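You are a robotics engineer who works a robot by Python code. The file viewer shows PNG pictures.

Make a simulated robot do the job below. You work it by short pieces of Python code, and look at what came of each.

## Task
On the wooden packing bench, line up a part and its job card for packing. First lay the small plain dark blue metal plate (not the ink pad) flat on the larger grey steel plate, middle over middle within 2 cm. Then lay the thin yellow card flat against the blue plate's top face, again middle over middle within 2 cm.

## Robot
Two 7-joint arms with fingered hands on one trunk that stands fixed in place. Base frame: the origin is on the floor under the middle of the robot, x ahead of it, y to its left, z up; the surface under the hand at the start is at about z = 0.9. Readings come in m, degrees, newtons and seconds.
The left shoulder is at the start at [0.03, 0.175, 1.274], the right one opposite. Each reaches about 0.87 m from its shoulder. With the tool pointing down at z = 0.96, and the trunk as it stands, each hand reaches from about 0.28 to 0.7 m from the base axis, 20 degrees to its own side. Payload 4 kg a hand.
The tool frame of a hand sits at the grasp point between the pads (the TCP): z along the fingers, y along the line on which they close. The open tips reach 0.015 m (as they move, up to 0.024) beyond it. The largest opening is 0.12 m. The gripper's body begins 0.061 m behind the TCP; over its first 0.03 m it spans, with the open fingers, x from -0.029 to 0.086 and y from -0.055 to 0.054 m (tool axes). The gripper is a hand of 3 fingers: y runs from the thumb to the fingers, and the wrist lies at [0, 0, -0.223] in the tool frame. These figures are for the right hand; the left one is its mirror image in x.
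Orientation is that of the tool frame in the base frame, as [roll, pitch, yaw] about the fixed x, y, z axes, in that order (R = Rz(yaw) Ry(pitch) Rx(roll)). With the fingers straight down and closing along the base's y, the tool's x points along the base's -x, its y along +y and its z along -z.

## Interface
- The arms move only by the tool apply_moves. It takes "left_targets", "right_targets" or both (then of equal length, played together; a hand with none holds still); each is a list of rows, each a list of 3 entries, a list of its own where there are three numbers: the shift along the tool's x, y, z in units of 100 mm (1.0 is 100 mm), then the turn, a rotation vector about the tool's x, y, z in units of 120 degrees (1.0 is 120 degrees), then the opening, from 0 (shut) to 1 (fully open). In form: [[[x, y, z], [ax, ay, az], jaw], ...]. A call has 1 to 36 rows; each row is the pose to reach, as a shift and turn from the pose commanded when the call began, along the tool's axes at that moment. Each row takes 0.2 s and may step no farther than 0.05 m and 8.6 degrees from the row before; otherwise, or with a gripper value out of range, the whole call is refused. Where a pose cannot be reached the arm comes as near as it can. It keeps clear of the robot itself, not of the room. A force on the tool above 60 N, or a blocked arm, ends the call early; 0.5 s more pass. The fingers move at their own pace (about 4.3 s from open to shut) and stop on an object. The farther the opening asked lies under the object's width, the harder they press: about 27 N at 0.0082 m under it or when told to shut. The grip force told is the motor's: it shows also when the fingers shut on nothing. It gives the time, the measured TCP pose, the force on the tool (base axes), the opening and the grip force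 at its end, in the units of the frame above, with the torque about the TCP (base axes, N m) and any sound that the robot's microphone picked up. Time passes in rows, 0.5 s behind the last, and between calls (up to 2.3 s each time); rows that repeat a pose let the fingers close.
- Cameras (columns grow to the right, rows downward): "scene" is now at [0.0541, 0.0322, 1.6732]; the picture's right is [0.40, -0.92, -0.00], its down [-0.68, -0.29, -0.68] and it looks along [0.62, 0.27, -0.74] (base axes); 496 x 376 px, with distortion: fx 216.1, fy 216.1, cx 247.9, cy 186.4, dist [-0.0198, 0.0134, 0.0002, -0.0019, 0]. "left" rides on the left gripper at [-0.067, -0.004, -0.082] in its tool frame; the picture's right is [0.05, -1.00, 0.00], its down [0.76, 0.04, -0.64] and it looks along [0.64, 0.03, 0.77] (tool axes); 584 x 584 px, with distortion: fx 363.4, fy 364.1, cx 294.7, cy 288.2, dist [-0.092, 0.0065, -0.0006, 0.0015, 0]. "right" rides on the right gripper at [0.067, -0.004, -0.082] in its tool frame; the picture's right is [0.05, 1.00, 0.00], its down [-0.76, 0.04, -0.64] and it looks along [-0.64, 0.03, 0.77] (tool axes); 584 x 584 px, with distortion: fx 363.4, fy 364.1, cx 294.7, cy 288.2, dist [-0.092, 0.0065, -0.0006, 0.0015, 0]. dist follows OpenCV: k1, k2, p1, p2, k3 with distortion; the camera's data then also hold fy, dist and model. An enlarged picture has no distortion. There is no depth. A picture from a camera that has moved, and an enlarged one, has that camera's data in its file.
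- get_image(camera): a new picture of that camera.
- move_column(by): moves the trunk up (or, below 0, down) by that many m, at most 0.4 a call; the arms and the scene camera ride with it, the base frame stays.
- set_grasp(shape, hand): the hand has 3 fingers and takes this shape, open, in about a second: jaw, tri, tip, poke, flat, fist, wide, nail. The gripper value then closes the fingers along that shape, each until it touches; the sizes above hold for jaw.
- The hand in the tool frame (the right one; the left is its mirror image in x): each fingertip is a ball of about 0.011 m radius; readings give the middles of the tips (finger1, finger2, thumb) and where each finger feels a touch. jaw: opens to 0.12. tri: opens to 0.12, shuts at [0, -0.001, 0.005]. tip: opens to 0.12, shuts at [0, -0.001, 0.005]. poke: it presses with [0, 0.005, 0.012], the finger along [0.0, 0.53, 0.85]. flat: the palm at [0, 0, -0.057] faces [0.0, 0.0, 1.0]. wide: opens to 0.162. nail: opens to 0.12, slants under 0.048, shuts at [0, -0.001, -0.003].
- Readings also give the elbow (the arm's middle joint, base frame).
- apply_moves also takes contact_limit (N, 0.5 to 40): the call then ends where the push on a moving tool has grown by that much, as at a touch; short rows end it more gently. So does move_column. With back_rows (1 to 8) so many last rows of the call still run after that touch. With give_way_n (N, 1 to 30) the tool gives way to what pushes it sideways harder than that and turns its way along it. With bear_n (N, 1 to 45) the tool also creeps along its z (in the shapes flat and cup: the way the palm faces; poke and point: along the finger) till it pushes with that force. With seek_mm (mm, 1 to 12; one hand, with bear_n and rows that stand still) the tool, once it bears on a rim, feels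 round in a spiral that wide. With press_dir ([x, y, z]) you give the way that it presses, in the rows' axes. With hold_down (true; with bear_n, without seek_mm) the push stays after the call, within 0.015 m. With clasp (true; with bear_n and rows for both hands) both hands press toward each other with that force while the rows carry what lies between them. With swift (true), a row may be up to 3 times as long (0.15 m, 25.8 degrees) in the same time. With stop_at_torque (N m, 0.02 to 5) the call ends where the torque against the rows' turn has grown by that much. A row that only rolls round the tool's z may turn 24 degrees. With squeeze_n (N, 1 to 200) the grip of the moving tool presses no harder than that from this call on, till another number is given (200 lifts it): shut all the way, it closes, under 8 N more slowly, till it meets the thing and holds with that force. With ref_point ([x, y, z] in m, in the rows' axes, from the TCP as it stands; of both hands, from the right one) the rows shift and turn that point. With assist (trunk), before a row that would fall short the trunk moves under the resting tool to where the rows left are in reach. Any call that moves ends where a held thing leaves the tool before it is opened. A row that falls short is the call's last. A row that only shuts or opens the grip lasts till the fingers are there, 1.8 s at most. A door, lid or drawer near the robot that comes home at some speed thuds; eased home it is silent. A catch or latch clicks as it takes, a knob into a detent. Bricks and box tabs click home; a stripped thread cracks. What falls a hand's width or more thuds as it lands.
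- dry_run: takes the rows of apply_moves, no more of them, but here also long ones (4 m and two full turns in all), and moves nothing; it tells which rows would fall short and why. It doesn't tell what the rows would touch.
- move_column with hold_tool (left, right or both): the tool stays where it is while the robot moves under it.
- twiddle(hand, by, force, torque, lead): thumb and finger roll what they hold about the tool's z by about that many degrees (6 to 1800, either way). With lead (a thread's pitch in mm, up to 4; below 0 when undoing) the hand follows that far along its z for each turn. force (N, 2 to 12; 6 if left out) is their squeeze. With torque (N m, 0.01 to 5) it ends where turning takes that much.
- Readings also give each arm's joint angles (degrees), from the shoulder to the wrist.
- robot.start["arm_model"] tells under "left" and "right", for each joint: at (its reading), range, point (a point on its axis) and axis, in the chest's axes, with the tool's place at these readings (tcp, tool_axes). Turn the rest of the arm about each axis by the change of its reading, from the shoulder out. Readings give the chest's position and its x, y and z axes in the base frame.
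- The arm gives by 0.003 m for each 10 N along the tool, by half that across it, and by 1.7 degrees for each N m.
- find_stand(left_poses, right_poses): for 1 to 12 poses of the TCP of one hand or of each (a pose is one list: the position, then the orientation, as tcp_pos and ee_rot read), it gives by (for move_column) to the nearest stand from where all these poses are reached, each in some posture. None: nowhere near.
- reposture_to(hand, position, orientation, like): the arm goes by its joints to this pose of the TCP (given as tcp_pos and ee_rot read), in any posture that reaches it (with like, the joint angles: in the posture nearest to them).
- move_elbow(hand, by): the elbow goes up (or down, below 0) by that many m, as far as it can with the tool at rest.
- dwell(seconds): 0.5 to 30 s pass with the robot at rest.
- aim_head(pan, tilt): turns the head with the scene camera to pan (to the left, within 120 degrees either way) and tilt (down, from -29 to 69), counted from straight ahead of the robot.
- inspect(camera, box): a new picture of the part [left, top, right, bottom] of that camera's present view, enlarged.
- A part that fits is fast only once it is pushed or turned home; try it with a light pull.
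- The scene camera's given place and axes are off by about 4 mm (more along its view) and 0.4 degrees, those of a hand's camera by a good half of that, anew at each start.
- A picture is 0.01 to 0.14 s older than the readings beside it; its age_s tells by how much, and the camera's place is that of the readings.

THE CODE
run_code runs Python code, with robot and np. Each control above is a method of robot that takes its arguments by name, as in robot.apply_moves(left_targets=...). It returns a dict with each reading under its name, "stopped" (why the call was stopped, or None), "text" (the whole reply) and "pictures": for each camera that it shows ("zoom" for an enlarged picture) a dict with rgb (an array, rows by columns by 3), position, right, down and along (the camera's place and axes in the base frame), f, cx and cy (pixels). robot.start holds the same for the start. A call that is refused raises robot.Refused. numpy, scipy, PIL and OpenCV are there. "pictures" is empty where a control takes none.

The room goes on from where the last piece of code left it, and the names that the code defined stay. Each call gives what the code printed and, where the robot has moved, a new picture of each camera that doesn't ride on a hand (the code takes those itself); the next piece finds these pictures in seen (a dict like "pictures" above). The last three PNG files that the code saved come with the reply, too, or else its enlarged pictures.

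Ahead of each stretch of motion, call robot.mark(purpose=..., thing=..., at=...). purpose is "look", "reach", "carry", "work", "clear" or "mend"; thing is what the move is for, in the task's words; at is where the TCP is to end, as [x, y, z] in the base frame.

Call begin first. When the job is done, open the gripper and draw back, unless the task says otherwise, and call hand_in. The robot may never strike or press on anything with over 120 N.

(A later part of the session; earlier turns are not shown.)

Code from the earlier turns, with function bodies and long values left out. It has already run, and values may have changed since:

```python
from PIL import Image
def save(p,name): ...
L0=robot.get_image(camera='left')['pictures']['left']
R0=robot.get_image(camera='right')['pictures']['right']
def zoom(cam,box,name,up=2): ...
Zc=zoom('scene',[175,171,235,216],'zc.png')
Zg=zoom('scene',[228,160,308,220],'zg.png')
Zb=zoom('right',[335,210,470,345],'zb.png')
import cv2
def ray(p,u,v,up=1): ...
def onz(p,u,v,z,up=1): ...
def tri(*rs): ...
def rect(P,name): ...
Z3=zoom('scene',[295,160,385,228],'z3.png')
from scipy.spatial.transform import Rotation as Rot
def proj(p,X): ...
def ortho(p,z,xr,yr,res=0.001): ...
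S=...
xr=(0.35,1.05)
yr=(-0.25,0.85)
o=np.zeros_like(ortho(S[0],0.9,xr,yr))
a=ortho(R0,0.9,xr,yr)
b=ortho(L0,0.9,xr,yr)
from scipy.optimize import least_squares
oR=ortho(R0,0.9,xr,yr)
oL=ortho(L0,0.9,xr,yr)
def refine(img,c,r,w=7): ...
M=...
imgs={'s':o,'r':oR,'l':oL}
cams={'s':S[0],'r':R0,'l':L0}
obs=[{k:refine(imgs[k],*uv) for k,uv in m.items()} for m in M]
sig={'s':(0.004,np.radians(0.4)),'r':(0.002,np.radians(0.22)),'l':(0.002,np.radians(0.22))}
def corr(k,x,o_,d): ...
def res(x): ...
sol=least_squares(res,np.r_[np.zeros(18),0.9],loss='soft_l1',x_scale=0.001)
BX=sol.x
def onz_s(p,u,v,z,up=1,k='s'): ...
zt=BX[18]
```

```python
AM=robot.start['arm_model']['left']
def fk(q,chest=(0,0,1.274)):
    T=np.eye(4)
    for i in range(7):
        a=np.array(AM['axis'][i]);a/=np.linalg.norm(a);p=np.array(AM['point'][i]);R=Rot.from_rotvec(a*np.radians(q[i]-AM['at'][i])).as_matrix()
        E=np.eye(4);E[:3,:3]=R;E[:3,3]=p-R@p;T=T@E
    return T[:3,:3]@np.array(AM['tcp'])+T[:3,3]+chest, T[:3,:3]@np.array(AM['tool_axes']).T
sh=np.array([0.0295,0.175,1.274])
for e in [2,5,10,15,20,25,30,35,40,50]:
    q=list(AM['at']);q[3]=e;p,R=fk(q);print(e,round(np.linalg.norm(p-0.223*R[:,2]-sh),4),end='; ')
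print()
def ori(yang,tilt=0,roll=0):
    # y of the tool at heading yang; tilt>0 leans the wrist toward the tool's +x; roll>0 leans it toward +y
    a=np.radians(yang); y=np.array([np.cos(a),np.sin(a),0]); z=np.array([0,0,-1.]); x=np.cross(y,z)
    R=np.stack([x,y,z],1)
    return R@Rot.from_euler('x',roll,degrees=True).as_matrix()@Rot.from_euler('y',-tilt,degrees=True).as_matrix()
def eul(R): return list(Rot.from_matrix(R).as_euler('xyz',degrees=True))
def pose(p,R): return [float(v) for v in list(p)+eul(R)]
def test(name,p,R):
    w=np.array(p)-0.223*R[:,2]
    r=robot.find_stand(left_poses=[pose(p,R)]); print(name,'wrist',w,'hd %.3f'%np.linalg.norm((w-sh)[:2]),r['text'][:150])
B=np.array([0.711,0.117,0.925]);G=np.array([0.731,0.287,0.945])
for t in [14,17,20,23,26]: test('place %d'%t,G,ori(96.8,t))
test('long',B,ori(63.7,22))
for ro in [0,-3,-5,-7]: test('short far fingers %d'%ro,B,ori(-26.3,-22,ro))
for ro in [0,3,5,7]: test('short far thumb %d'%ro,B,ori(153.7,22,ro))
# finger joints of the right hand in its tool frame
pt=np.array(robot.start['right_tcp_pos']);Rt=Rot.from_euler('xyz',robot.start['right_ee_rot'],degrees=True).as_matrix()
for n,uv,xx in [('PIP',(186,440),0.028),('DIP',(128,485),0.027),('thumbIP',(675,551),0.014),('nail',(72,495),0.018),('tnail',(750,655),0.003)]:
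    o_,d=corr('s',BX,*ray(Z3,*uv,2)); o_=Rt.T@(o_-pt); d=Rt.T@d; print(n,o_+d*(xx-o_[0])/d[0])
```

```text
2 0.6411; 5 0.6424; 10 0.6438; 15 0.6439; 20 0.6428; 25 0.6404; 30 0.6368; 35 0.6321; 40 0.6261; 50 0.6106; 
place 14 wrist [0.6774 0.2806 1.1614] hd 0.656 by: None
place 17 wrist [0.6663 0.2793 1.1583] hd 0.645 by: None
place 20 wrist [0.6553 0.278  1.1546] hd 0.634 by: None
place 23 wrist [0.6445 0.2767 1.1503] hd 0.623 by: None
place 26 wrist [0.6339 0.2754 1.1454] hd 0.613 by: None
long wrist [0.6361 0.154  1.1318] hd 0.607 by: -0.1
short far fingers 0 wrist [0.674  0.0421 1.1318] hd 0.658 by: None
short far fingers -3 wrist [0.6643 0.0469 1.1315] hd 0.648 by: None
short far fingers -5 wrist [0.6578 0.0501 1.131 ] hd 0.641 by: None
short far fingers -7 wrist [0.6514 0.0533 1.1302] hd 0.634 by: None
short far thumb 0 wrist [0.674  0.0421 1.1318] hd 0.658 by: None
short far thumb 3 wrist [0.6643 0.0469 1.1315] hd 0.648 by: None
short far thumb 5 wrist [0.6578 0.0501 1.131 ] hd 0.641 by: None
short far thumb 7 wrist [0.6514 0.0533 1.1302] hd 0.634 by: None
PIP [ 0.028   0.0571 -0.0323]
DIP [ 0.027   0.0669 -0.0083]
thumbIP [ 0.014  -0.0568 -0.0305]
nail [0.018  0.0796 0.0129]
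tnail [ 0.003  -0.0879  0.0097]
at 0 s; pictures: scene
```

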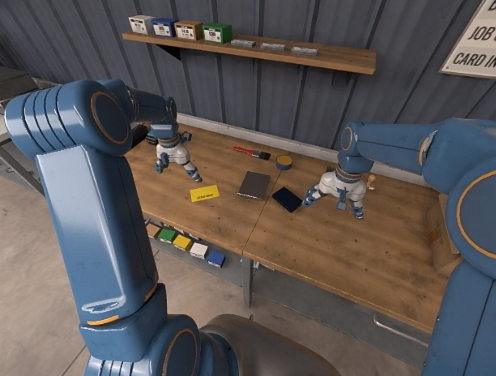

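```python
for t in [28,30,33,36,40,45]: test('place %d'%t,G,ori(96.8,t))
Pc=np.array(robot.start['left_tcp_pos']);Rc=Rot.from_euler('xyz',robot.start['left_ee_rot'],degrees=True).as_matrix()
def row(p,R,j,P0=None,R0_=None):
    P0=Pc if P0 is None else P0; R0_=Rc if R0_ is None else R0_
    return [[float(v) for v in R0_.T@(np.array(p)-P0)/0.1],[float(v) for v in np.degrees(Rot.from_matrix(R0_.T@R).as_rotvec())/120],float(j)]
up=np.array([0,0,0.12])
for t in [17,19,21,23,26,30]:
    print(t,robot.dry_run(left_targets=[row(G+up,ori(96.8,t),1)])['text'])
for ro in [-3,-5,-7,-9]:
    print(ro,robot.dry_run(left_targets=[row(B+up,ori(-26.3,-22,ro),1)])['text'])
```

```text
place 28 wrist [0.627  0.2746 1.1419] hd 0.606 by: -0.1
place 30 wrist [0.6203 0.2738 1.1381] hd 0.599 by: -0.1
place 33 wrist [0.6104 0.2726 1.132 ] hd 0.589 by: -0.1
place 36 wrist [0.6008 0.2715 1.1254] hd 0.579 by: -0.1
place 40 wrist [0.5887 0.27   1.1158] hd 0.567 by: -0.1
place 45 wrist [0.5744 0.2683 1.1027] hd 0.553 by: -0.1
17 every row is in reach
left fingertips at the last pose, as now bent (base frame): [[0.738, 0.359, 1.066], [0.709, 0.356, 1.057], [0.739, 0.215, 1.064]]
19 every row is in reach
left fingertips at the last pose, as now bent (base frame): [[0.738, 0.359, 1.067], [0.709, 0.356, 1.057], [0.74, 0.215, 1.064]]
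21 every row is in reach
left fingertips at the last pose, as now bent (base frame): [[0.738, 0.359, 1.067], [0.71, 0.356, 1.056], [0.74, 0.215, 1.064]]
23 every row is in reach
left fingertips at the last pose, as now bent (base frame): [[0.738, 0.359, 1.068], [0.71, 0.356, 1.056], [0.74, 0.215, 1.064]]
26 every row is in reach
left fingertips at the last pose, as now bent (base frame): [[0.737, 0.359, 1.069], [0.711, 0.356, 1.055], [0.74, 0.215, 1.064]]
30 every row is in reach
left fingertips at the last pose, as now bent (base frame): [[0.737, 0.359, 1.07], [0.711, 0.356, 1.055], [0.74, 0.215, 1.064]]
-3 left hand would fall short: row 1 (row 1: the arm is stretched; short by 0.004 m and 1.0 degrees; another posture of the arm reaches the last pose; with assist the robot looks for a place from which the rows are in reach)
left fingertips at the last pose, as now bent (base frame): [[0.769, 0.074, 1.04], [0.78, 0.099, 1.051], [0.646, 0.15, 1.04]]
-5 every row is in reach
left fingertips at the last pose, as now bent (base frame): [[0.769, 0.074, 1.043], [0.78, 0.1, 1.054], [0.646, 0.15, 1.037]]
-7 every row is in reach
left fingertips at the last pose, as now bent (base frame): [[0.769, 0.074, 1.045], [0.78, 0.1, 1.056], [0.647, 0.149, 1.035]]
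-9 every row is in reach
left fingertips at the last pose, as now bent (base frame): [[0.769, 0.074, 1.048], [0.78, 0.1, 1.059], [0.647, 0.149, 1.032]]
at 0 s; pictures: scene
```

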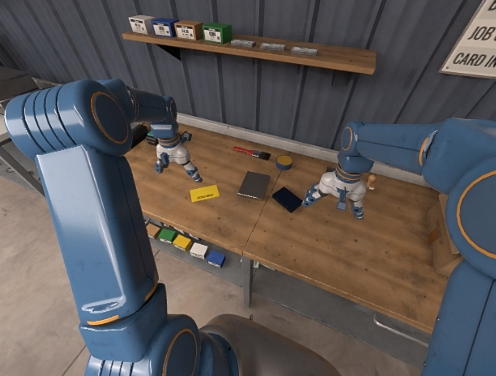

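```python
from scipy.spatial.transform import Slerp
last=robot.start
def cur(h='left'):
    return np.array(last[h+'_tcp_pos']),Rot.from_euler('xyz',last[h+'_ee_rot'],degrees=True).as_matrix()
def bez(C,s):
    C=[np.array(c,float) for c in C]
    while len(C)>1: C=[(1-s)*a+s*b for a,b in zip(C[:-1],C[1:])]
    return C[0]
def ease(t,a=0.25):
    v=1/(1-a)
    return v*t*t/(2*a) if t<a else (1-v*(1-t)**2/(2*a) if t>1-a else v*(t-a/2))
def path(P0,R0_,ctrl,R1,n,j,rs=(0,1),a=0.25):
    sl=Slerp([0,1],Rot.from_matrix([R0_,R1])); out=[]
    for i in range(1,n+1):
        s=ease(i/n,a); u=np.clip((s-rs[0])/(rs[1]-rs[0]),0,1)
        out.append((bez([P0]+list(ctrl),s),sl(u).as_matrix(),j(i/n) if callable(j) else j))
    return out
def rows(W,P0,R0_):
    pp,RR=P0,R0_; ms=ma=0
    for p,R,j in W:
        ms=max(ms,np.linalg.norm(p-pp)); ma=max(ma,np.degrees(Rot.from_matrix(RR.T@R).magnitude())); pp,RR=p,R
    print('rows',len(W),'max step %.4f m %.1f deg'%(ms,ma))
    return [row(p,R,j,P0,R0_) for p,R,j in W]
def tips(r=None):
    r=last if r is None else r
    return np.array(r['left_tcp_pos'])+np.array(r['left_fingertips'])@Rot.from_euler('xyz',r['left_ee_rot'],degrees=True).as_matrix().T
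def show(r):
    print('\n'.join(l for l in r['text'].split('\n') if not l.startswith('right_') and not l.startswith('chest axes'))); print('stopped',r['stopped']); print('tips',tips(r))
Rg=ori(-36.3,-22,-4)
Pg=np.array([0.711,0.117,0.925]); Ppre=Pg+np.array([-0.004,0,0.06])
up=np.array([0,0,0.11])
P0,R0_=cur(); Q0,S0=cur('right')
W=path(P0,R0_,[np.array([0.62,0.22,1.06])+up,Ppre+up],Rg,22,0.85)
WR=path(Q0,S0,[Q0+np.array([-0.02,-0.15,0])],S0,22,1.0)
print(robot.dry_run(left_targets=rows(W,P0,R0_),right_targets=rows(WR,Q0,S0))['text'])
print(robot.dry_run(left_targets=rows(W+[(Pg+up,Rg,0.85)],P0,R0_))['text'])
print([round(np.linalg.norm(p-0.223*R[:,2]-sh),3) for p,R,j in W+[(Pg+up,Rg,0.85)]])
```

```text
rows 22 max step 0.0309 m 7.7 deg
rows 22 max step 0.0092 m 0.0 deg
every row is in reach
left fingertips at the last pose, as now bent (base frame): [[0.756, 0.065, 1.091], [0.772, 0.088, 1.103], [0.649, 0.16, 1.089]]
right fingertips at the last pose, as now bent (base frame): [[0.455, -0.117, 1.19], [0.485, -0.117, 1.19], [0.47, -0.259, 1.192]]
rows 23 max step 0.0601 m 7.7 deg
every row is in reach
left fingertips at the last pose, as now bent (base frame): [[0.76, 0.065, 1.031], [0.776, 0.088, 1.043], [0.653, 0.16, 1.029]]
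[np.float64(0.521), np.float64(0.521), np.float64(0.521), np.float64(0.522), np.float64(0.525), np.float64(0.53), np.float64(0.536), np.float64(0.543), np.float64(0.55), np.float64(0.559), np.float64(0.567), np.float64(0.575), np.float64(0.584), np.float64(0.592), np.float64(0.599), np.float64(0.607), np.float64(0.614), np.float64(0.619), np.float64(0.623), np.float64(0.626), np.float64(0.627), np.float64(0.628), np.float64(0.632)]
at 0 s; pictures: scene
```

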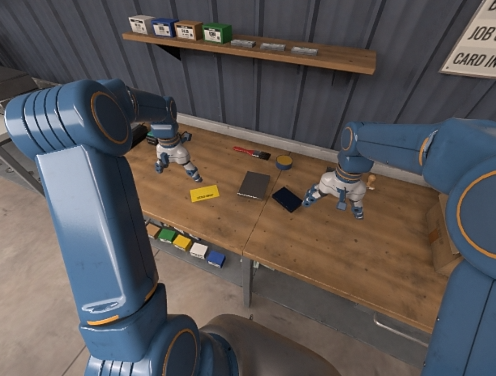

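```python
robot.mark(purpose='reach',thing='small plain dark blue metal plate',at=[float(v) for v in Pg])
last=robot.move_column(by=-0.11); print(last['stopped'],last['left_tcp_pos'],last['right_tcp_pos'],last['chest position'])
P0,R0_=cur(); Q0,S0=cur('right')
W=path(P0,R0_,[[0.62,0.22,1.06],Ppre],Rg,22,0.85)
WR=path(Q0,S0,[Q0+np.array([-0.02,-0.15,0])],S0,22,1.0)
lr,rr=rows(W,P0,R0_),rows(WR,Q0,S0)
d=robot.dry_run(left_targets=lr,right_targets=rr)['text']; print(d)
if d.startswith('every row'):
    last=robot.apply_moves(left_targets=lr,right_targets=rr); show(last)
    L1=robot.get_image(camera='left')['pictures']['left']; Image.fromarray(L1['rgb']).resize((1168,1168),Image.BICUBIC).save('l1.png')
    Z4=zoom('scene',[215,120,335,210],'z4.png')
```

```text
None [0.4537, 0.4521, 1.0623] [0.4907, -0.0365, 1.0847] [-0.0, 0.0007, 1.1635]
rows 22 max step 0.0309 m 7.7 deg
rows 22 max step 0.0092 m 0.0 deg
every row is in reach
left fingertips at the last pose, as now bent (base frame): [[0.756, 0.065, 0.979], [0.772, 0.088, 0.991], [0.648, 0.16, 0.977]]
right fingertips at the last pose, as now bent (base frame): [[0.455, -0.117, 1.08], [0.485, -0.117, 1.08], [0.47, -0.259, 1.082]]
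t: 6.9
left_tcp_pos: [0.7061, 0.1165, 0.9839]
left_ee_rot: [175.8, -22.0, 55.2]
left_ft_force: [-0.4, 0.1, -0.5]
left_ft_torque: [0.02, -0.01, -0.01]
left_finger_gap: 0.1025
left_finger_force: 0.0
left_shape: jaw
left_fingertips: [[-0.0147, 0.0611, 0.0057], [0.0148, 0.061, 0.005], [0.0005, -0.0627, 0.0031]]
left_joint angles: [-10.1, 72.5, 2.8, 39.7, -45.5, 64.5, -8.6]
left_elbow: [0.3531, 0.1437, 1.2481]
left joints allow a turn about the tool's z of: [170.0, -190.0]
right joints allow a turn about the tool's z of: [310.0, -100.0]
trunk travel left (down, up): [-0.225, 0.315]
chest position: [-0.0, 0.0008, 1.1634]
head pan, tilt: [23.6, 47.5]
stopped None
tips [[0.749  0.0707 0.9773]
 [0.7643 0.093  0.989 ]
 [0.6568 0.1548 0.977 ]]
z4.png 4.11 times; it has an f, cx and cy of its own (375, 496, 3) {'position': array([0.0539, 0.0323, 1.5636]), 'right': array([ 0.4002, -0.9164,  0.    ]), 'down': array([-0.6756, -0.295 , -0.6757]), 'along': array([ 0.6192,  0.2704, -0.7372]), 'f': 888.9, 'cx': 135.2, 'cy': 276.2, 'age_s': 0.041}
at 7 s; pictures: scene, l1.png, z4.png
```

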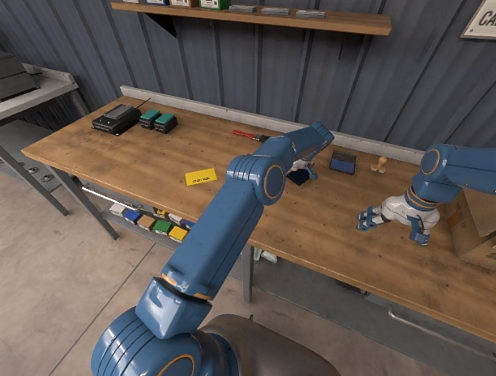

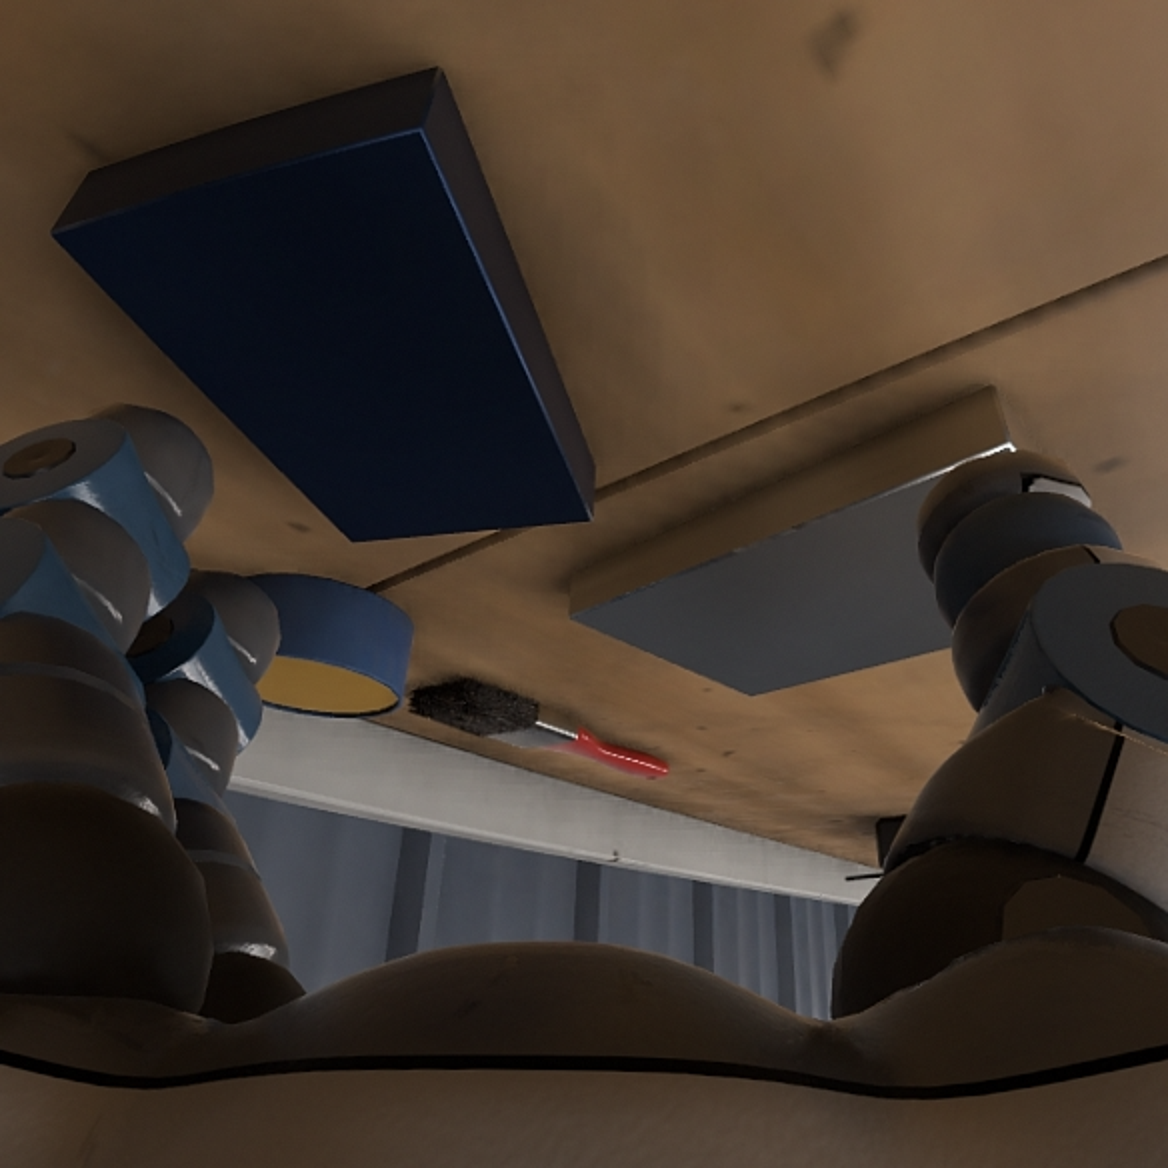

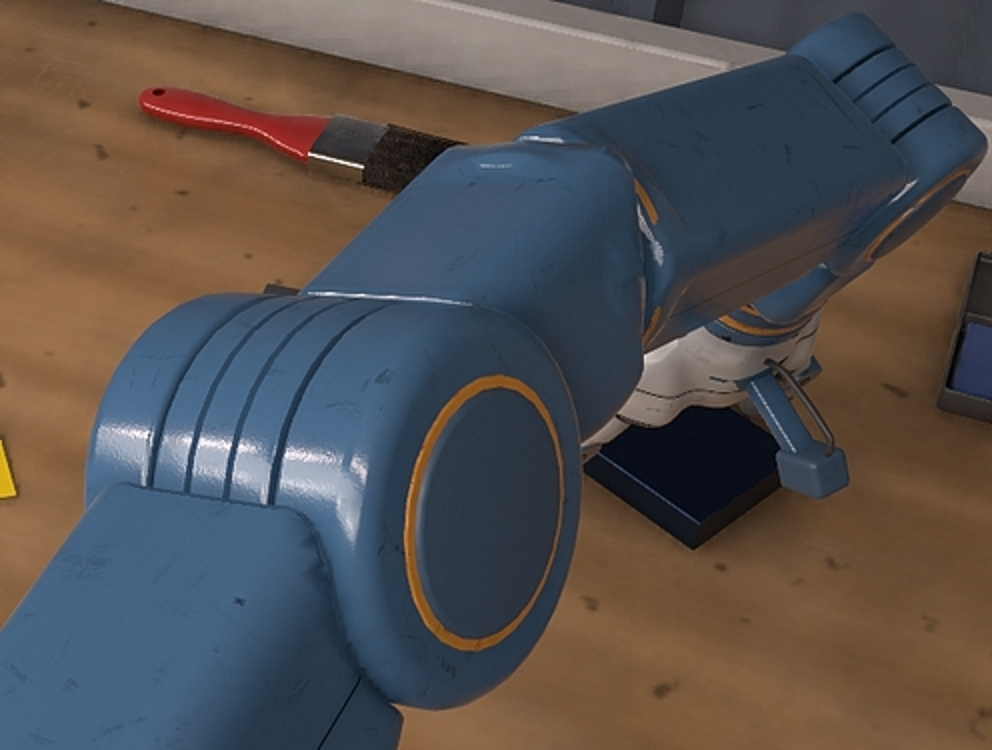

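```python
def rs_(p,uv,k='s'): return corr(k,BX,*ray(p,*uv,2))
Pb=[]
for a,b in [((423,130),(439,270)),((592,519),(1059,598)),((353,541),(702,924)),((53,235),(109,651)),((440,68),(413,196)),((91,172),(95,574))]:
    x,e=tri(ray(L1,*a,2),rs_(Zb,b,'r')); print(x,np.round(e,4)); Pb.append(x)
rect(Pb[:4],'blue')
for a,b in [((1013,447),(430,485)),((571,616),(523,197)),((753,695),(240,139)),((993,386),(426,518))]:
    x,e=tri(ray(L1,*a,2),rs_(Zg,b)); print(x,np.round(e,4))
rect([onz(L1,*uv,0.919,2) for uv in [(423,130),(592,519),(353,541),(53,235)]],'blue left only')
```

```text
[0.81   0.1438 0.7047] [0.0266 0.0266]
[0.7334 0.185  0.9168] [0.0265 0.0265]
[0.7129 0.1011 0.9889] [0.0156 0.0156]
[0.6629 0.0361 1.0053] [0.0144 0.0144]
[0.8318 0.1542 0.6224] [0.0237 0.0237]
[0.6642 0.0357 0.9951] [0.0176 0.0176]
blue [[0.81   0.1438 0.7047]
 [0.7334 0.185  0.9168]
 [0.7129 0.1011 0.9889]
 [0.6629 0.0361 1.0053]] centre [0.7298 0.1165 0.9039]
  side 0.2293 ang 151.7
  side 0.1124 ang -103.8
  side 0.0837 ang -127.6
  side 0.3516 ang 36.2
[0.6569 0.2167 0.9207] [0.0008 0.0008]
[0.818  0.2372 0.9166] [0.0004 0.0004]
[0.8029 0.356  0.9173] [0.0005 0.0005]
[0.6575 0.2172 0.9004] [0.001 0.001]
blue left only [[0.7122 0.0774 0.919 ]
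 [0.764  0.1843 0.919 ]
 [0.8357 0.1498 0.919 ]
 [0.7843 0.0423 0.919 ]] centre [0.774  0.1134 0.919 ]
  side 0.1189 ang 64.1
  side 0.0796 ang -25.7
  side 0.1191 ang -115.5
  side 0.0803 ang 154.1
at 7 s; pictures: none, as the robot has not moved
```

```python
print('scene near corner top',onz_s(Z4,697,522,0.919,2),'bottom',onz_s(Z4,693,548,0.899,2))
R1=robot.get_image(camera='right')['pictures']['right']; Image.fromarray(R1['rgb']).resize((1168,1168),Image.BICUBIC).save('r1.png')
L2=robot.get_image(camera='left')['pictures']['left']; Image.fromarray(L2['rgb']).resize((1168,1168),Image.BICUBIC).save('l2.png')
Z5=zoom('scene',[260,130,400,235],'z5.png')
```

```text
scene near corner top [0.7148 0.0809 0.919 ] bottom [0.7161 0.0797 0.899 ]
z5.png 3.50 times; it has an f, cx and cy of its own (375, 496, 3) {'position': array([0.0539, 0.0323, 1.5636]), 'right': array([ 0.4002, -0.9164,  0.    ]), 'down': array([-0.6756, -0.295 , -0.6757]), 'along': array([ 0.6192,  0.2704, -0.7372]), 'f': 756.5, 'cx': -42.5, 'cy': 201.4, 'age_s': 0.041}
at 7 s; pictures: r1.png, l2.png, z5.png
```

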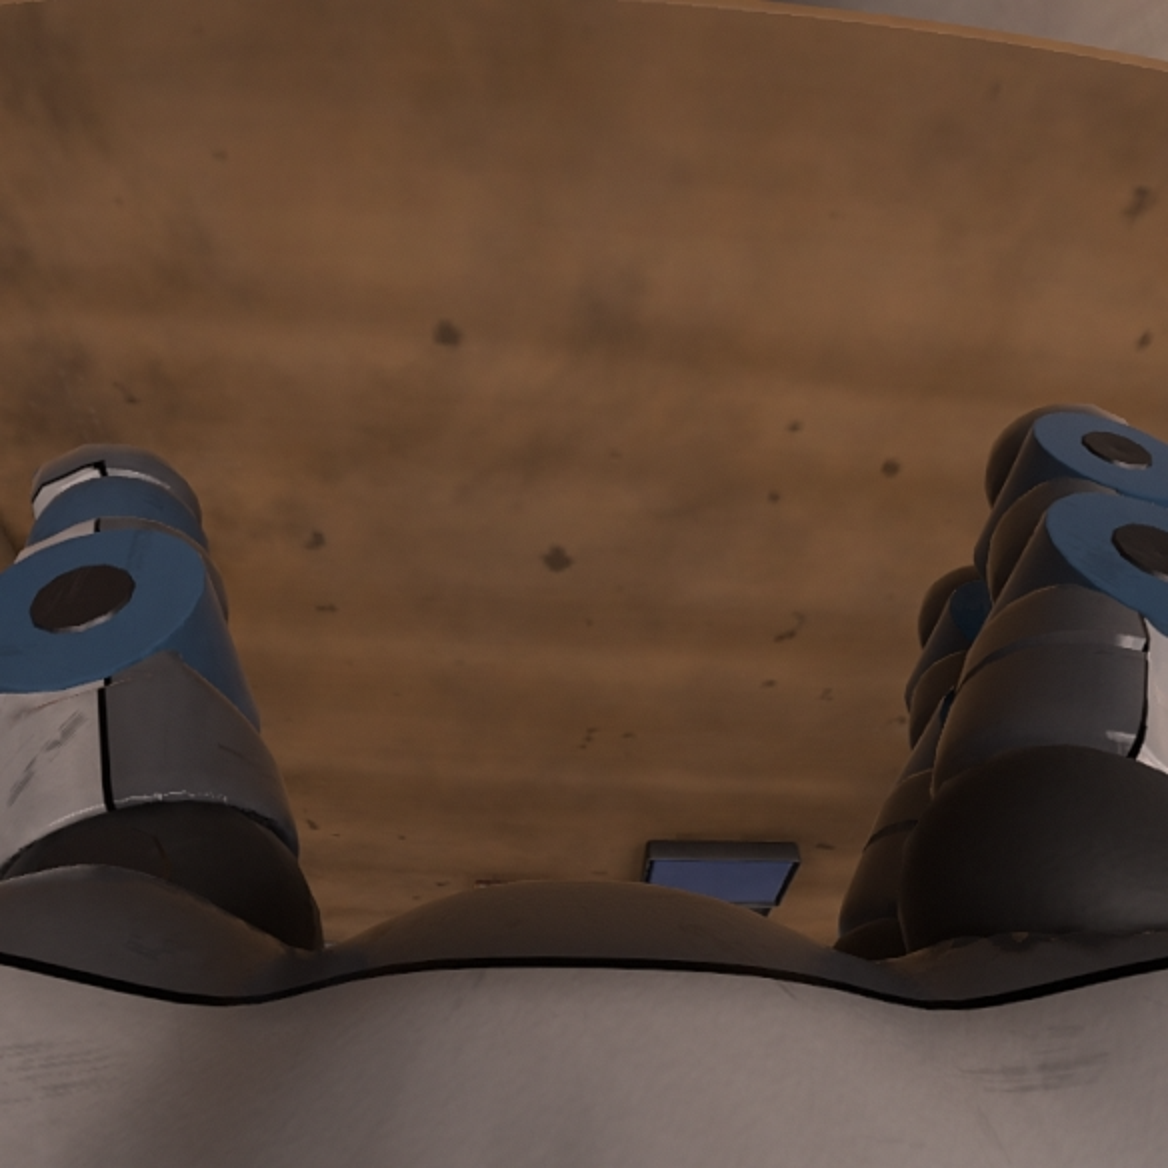

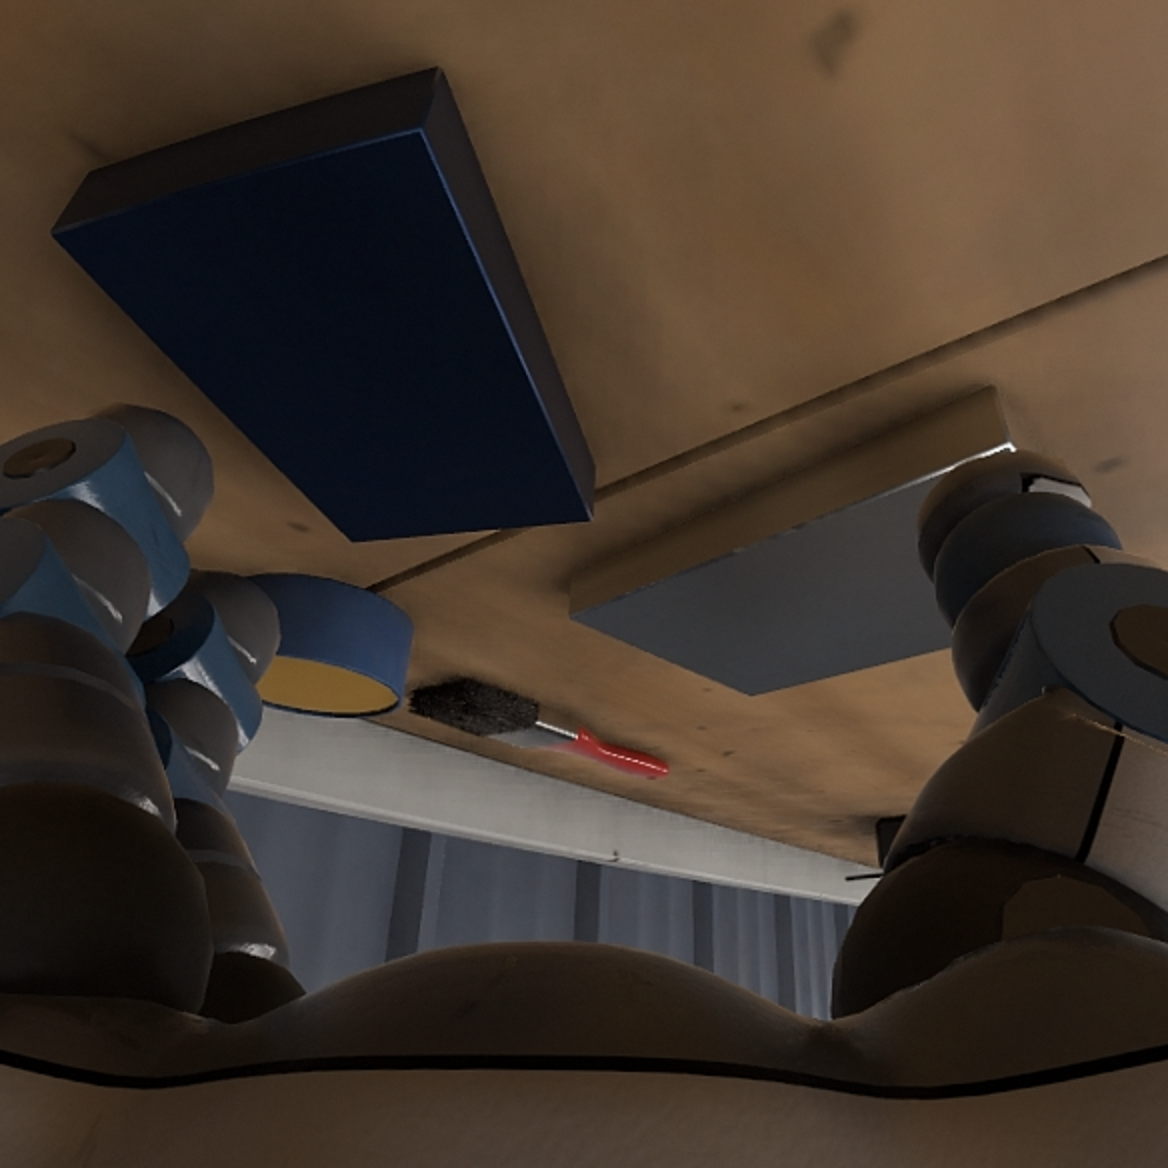

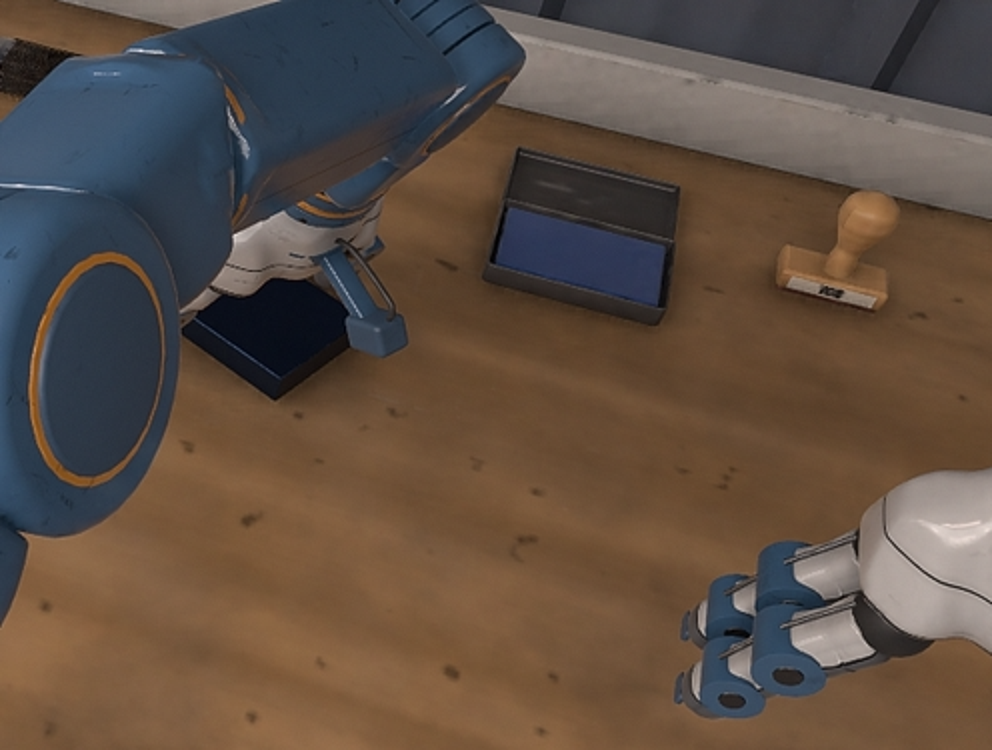

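```python
sh=np.array([0.0295,0.1758,1.1635])
Rd=ori(-20,0,-23)
fmid=np.array([0,0.021,0.0065])
Fd=np.array([0.7575,0.114,0.936]); Pd=Fd-Rd@fmid
P0,R0_=cur()
W=path(P0,R0_,[[Pd[0],Pd[1],0.985],Pd],Rd,16,0.022/0.12,rs=(0,0.85))
for i,(p,R,j) in enumerate(W):
    g=max(0.022,0.1025-0.028*0.2*(i+1)); print(round(np.linalg.norm(p-0.223*R[:,2]-sh),3),(p+R@np.array([0,-g/2-0.012,0.003])),(p+R@np.array([-0.015,g/2+0.01,0.005]))[2].round(4))
lr=rows(W,P0,R0_); d=robot.dry_run(left_targets=lr)['text']; print(d)
if d.startswith('every row'):
    robot.mark(purpose='reach',thing='small plain dark blue metal plate',at=[float(v) for v in Pd])
    last=robot.apply_moves(left_targets=lr); show(last)
def lpic(name):
    p=robot.get_image(camera='left')['pictures']['left']; Image.fromarray(p['rgb']).resize((1168,1168),Image.BICUBIC).save(name); return p
L3=lpic('l3.png')
```

```text
0.628 [0.6589 0.153  0.9768] 0.978
0.629 [0.6628 0.1512 0.9761] 0.9787
0.63 [0.6678 0.1493 0.9749] 0.9797
0.631 [0.6736 0.1473 0.9727] 0.9805
0.632 [0.6796 0.1451 0.9697] 0.9806
0.632 [0.6852 0.143  0.9662] 0.9798
0.632 [0.6905 0.1408 0.9623] 0.978
0.632 [0.6955 0.1387 0.9579] 0.9753
0.631 [0.7    0.1365 0.953 ] 0.9717
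0.63 [0.7043 0.1345 0.9476] 0.9671
0.628 [0.7081 0.1324 0.9416] 0.9617
0.626 [0.7115 0.1305 0.9352] 0.9553
0.626 [0.7146 0.1295 0.9297] 0.948
0.626 [0.7172 0.1286 0.9258] 0.942
0.626 [0.7182 0.1283 0.9231] 0.9384
0.627 [0.7182 0.1283 0.922 ] 0.9374
rows 16 max step 0.0068 m 3.0 deg
every row is in reach
left fingertips at the last pose, as now bent (base frame): [[0.786, 0.088, 0.954], [0.796, 0.116, 0.954], [0.683, 0.141, 0.907]]
t: 10.9
left_tcp_pos: [0.736, 0.1227, 0.9349]
left_ee_rot: [156.6, -0.1, 69.8]
left_ft_force: [0.2, -0.1, -0.7]
left_ft_torque: [-0.02, 0.0, 0.01]
left_finger_gap: 0.0216
left_finger_force: 0.2
left_shape: jaw
left_fingertips: [[-0.0149, 0.0212, 0.0053], [0.015, 0.0221, 0.0047], [-0.0002, -0.0233, 0.003]]
left_joint angles: [3.5, 73.4, 13.7, 41.7, -32.7, 46.6, -7.2]
left_elbow: [0.3577, 0.2077, 1.2203]
left joints allow a turn about the tool's z of: [170.0, -200.0]
trunk travel left (down, up): [-0.225, 0.315]
chest position: [0.0002, 0.0007, 1.1634]
head pan, tilt: [23.6, 47.5]
stopped None
tips [[0.7511 0.1013 0.9384]
 [0.762  0.1291 0.9394]
 [0.717  0.1295 0.9229]]
at 11 s; pictures: scene, l3.png
```

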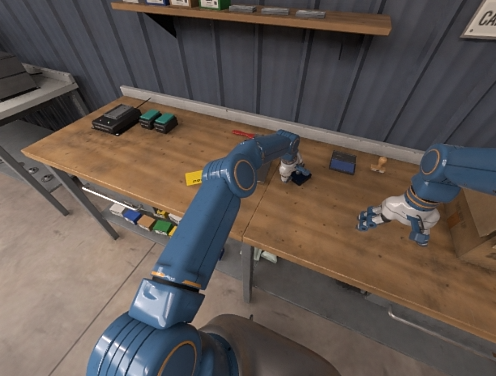

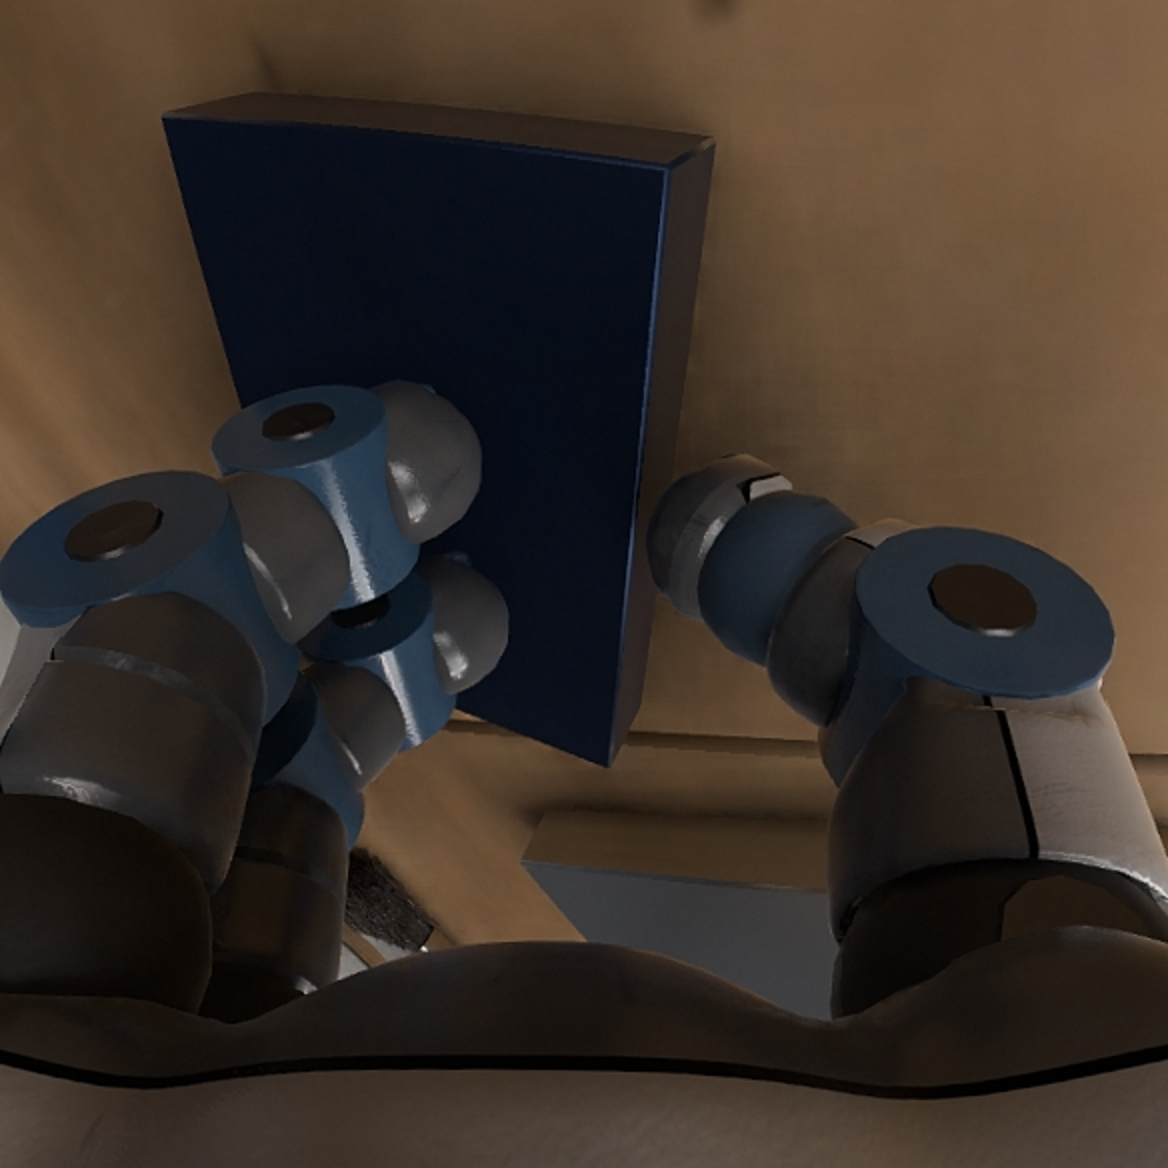

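```python
for a,b in [((423,130),(667,168)),((592,519),(610,767)),((53,235),(163,117)),((440,68),(714,139)),((91,172),(254,93))]:
    x,e=tri(ray(L1,*a,2),ray(L3,*b,2)); print(x,np.round(e,4))
P0,R0_=cur(); fmid=np.array([0,0.0215,0.005]); F0=P0+R0_@fmid; j=0.022/0.12
W=[]
for i in range(1,7):
    s=min(1,i/3); R=ori(-20,0,-23.4+1.4*s); W.append((F0+np.array([0,0,-0.007*s])-R@fmid,R,j))
n=14
for i in range(1,n+1):
    s=ease(i/n); R=ori(-20-13*s,0,-22+7*s); W.append((F0+np.array([-0.074*s,0.010*s,-0.007])-R@fmid,R,j))
lr=rows(W,P0,R0_); d=robot.dry_run(left_targets=lr)['text']; print(d)
if d.startswith('every row'):
    robot.mark(purpose='work',thing='small plain dark blue metal plate',at=[float(v) for v in W[-1][0]])
    last=robot.apply_moves(left_targets=lr,bear_n=14,press_dir=[float(v) for v in R0_.T@np.array([0,0,-1.])]); show(last)
L4=lpic('l4.png')
```

```text
[0.7148 0.0782 0.915 ] [0.0004 0.0004]
[0.7544 0.1727 0.9305] [0.0017 0.0017]
[0.785  0.0423 0.9202] [0.0014 0.0014]
[0.7144 0.0778 0.8954] [0.0001 0.0001]
[0.7867 0.0416 0.8985] [0.0012 0.0012]
rows 20 max step 0.0070 m 1.4 deg
every row is in reach
left fingertips at the last pose, as now bent (base frame): [[0.674, 0.112, 0.932], [0.691, 0.136, 0.932], [0.646, 0.148, 0.922]]
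t: 15.4
left_tcp_pos: [0.6649, 0.1372, 0.9187]
left_ee_rot: [164.7, -0.4, 57.4]
left_ft_force: [4.1, -0.7, 12.3]
left_ft_torque: [0.05, 0.07, 0.01]
left_finger_gap: 0.0215
left_finger_force: 0.0
left_shape: jaw
left_fingertips: [[-0.0149, 0.0212, 0.0053], [0.0158, 0.0214, 0.0057], [-0.0003, -0.019, 0.0023]]
left_touch: [-, -, [-0.0026, -0.0185, 0.0153]]
left_joint angles: [7.2, 64.1, 14.0, 61.9, -34.0, 45.7, -15.1]
left_elbow: [0.3413, 0.2436, 1.2643]
left joints allow a turn about the tool's z of: [170.0, -230.0]
trunk travel left (down, up): [-0.225, 0.315]
chest position: [-0.0005, 0.0003, 1.1634]
head pan, tilt: [23.6, 47.5]
stopped None
tips [[0.6753 0.1129 0.9191]
 [0.6921 0.1386 0.919 ]
 [0.6498 0.1465 0.9115]]
at 15 s; pictures: scene, l4.png
```

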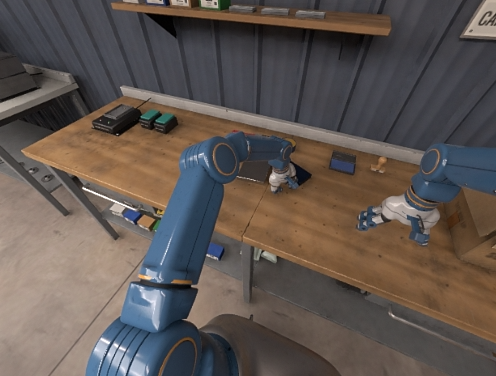

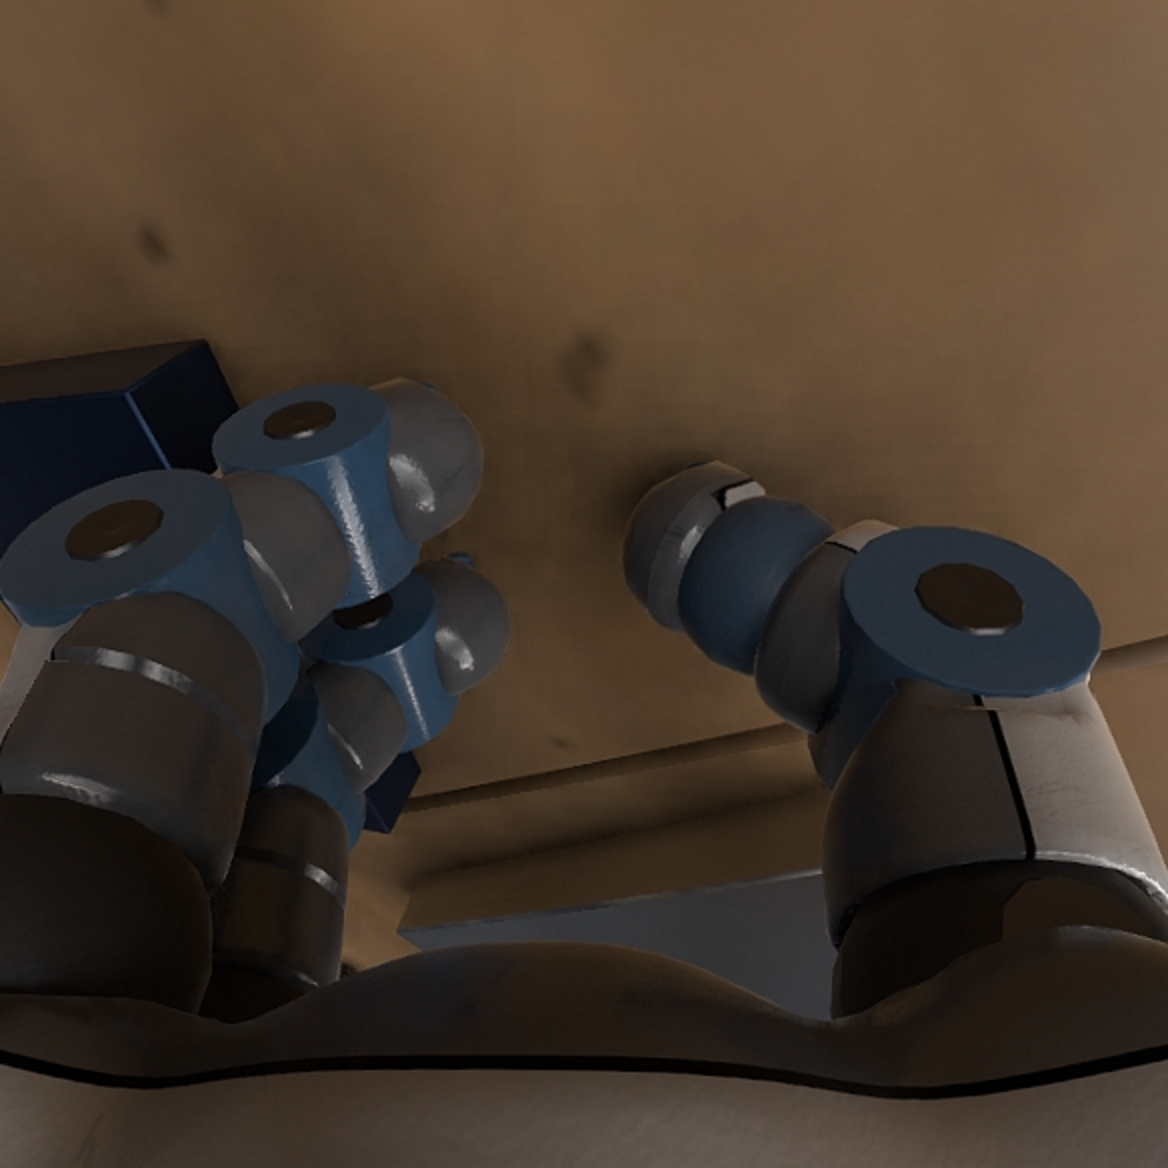

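```python
print(onz(L4,127,391,0.919,2),onz(L4,205,340,0.899,2),onz(L4,389,833,0.919,2),onz(L4,420,768,0.899,2))
P0,R0_=cur()
def intool(p,uv,xx,up=2):
    o_,d=ray(p,*uv,up); o_=R0_.T@(o_-P0); d=R0_.T@d; return o_+d*(xx-o_[0])/d[0]
for n,uv,xx in [('PIP',(114,531),-0.028),('DIP',(299,420),-0.027),('tip1',(405,460),-0.015),('tip2',(445,625),0.015),('nail1',(428,385),-0.019),('nail2',(460,556),0.011),('thIP',(970,598),-0.014),('thnail',(695,463),-0.004)]:
    print(n,intool(L4,uv,xx))
Z6=zoom('left',[90,170,420,400],'z6.png')
Z7=zoom('scene',[262,155,322,200],'z7.png')
```

```text
[0.7178 0.0763 0.919 ] [0.7181 0.0761 0.899 ] [0.7726 0.189  0.919 ] [0.7716 0.1878 0.899 ]
PIP [-0.028   0.0487 -0.0267]
DIP [-0.027   0.0369 -0.0031]
tip1 [-0.015   0.0278  0.0064]
tip2 [0.015  0.027  0.0037]
nail1 [-0.019   0.0265  0.0223]
nail2 [0.011  0.0257 0.017 ]
thIP [-0.014  -0.0396 -0.0263]
thnail [-0.004  -0.0154  0.0198]
z6.png 1.71 times; it has an f, cx and cy of its own (584, 584, 3) {'position': array([0.6088, 0.0931, 0.9983]), 'right': array([-0.7815,  0.5655, -0.2636]), 'down': array([0.3009, 0.7117, 0.6348]), 'along': array([ 0.5466,  0.4167, -0.7263]), 'f': 621.1, 'cx': 365.7, 'cy': 297.4, 'age_s': 0.039}
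z7.png 8.22 times; it has an f, cx and cy of its own (375, 496, 3) {'position': array([0.0533, 0.0316, 1.5637]), 'right': array([ 0.4002, -0.9164, -0.0002]), 'down': array([-0.6753, -0.2947, -0.6761]), 'along': array([ 0.6196,  0.2708, -0.7368]), 'f': 1776.7, 'cx': -116.2, 'cy': 260.9, 'age_s': 0.05}
at 15 s; pictures: z6.png, z7.png
```

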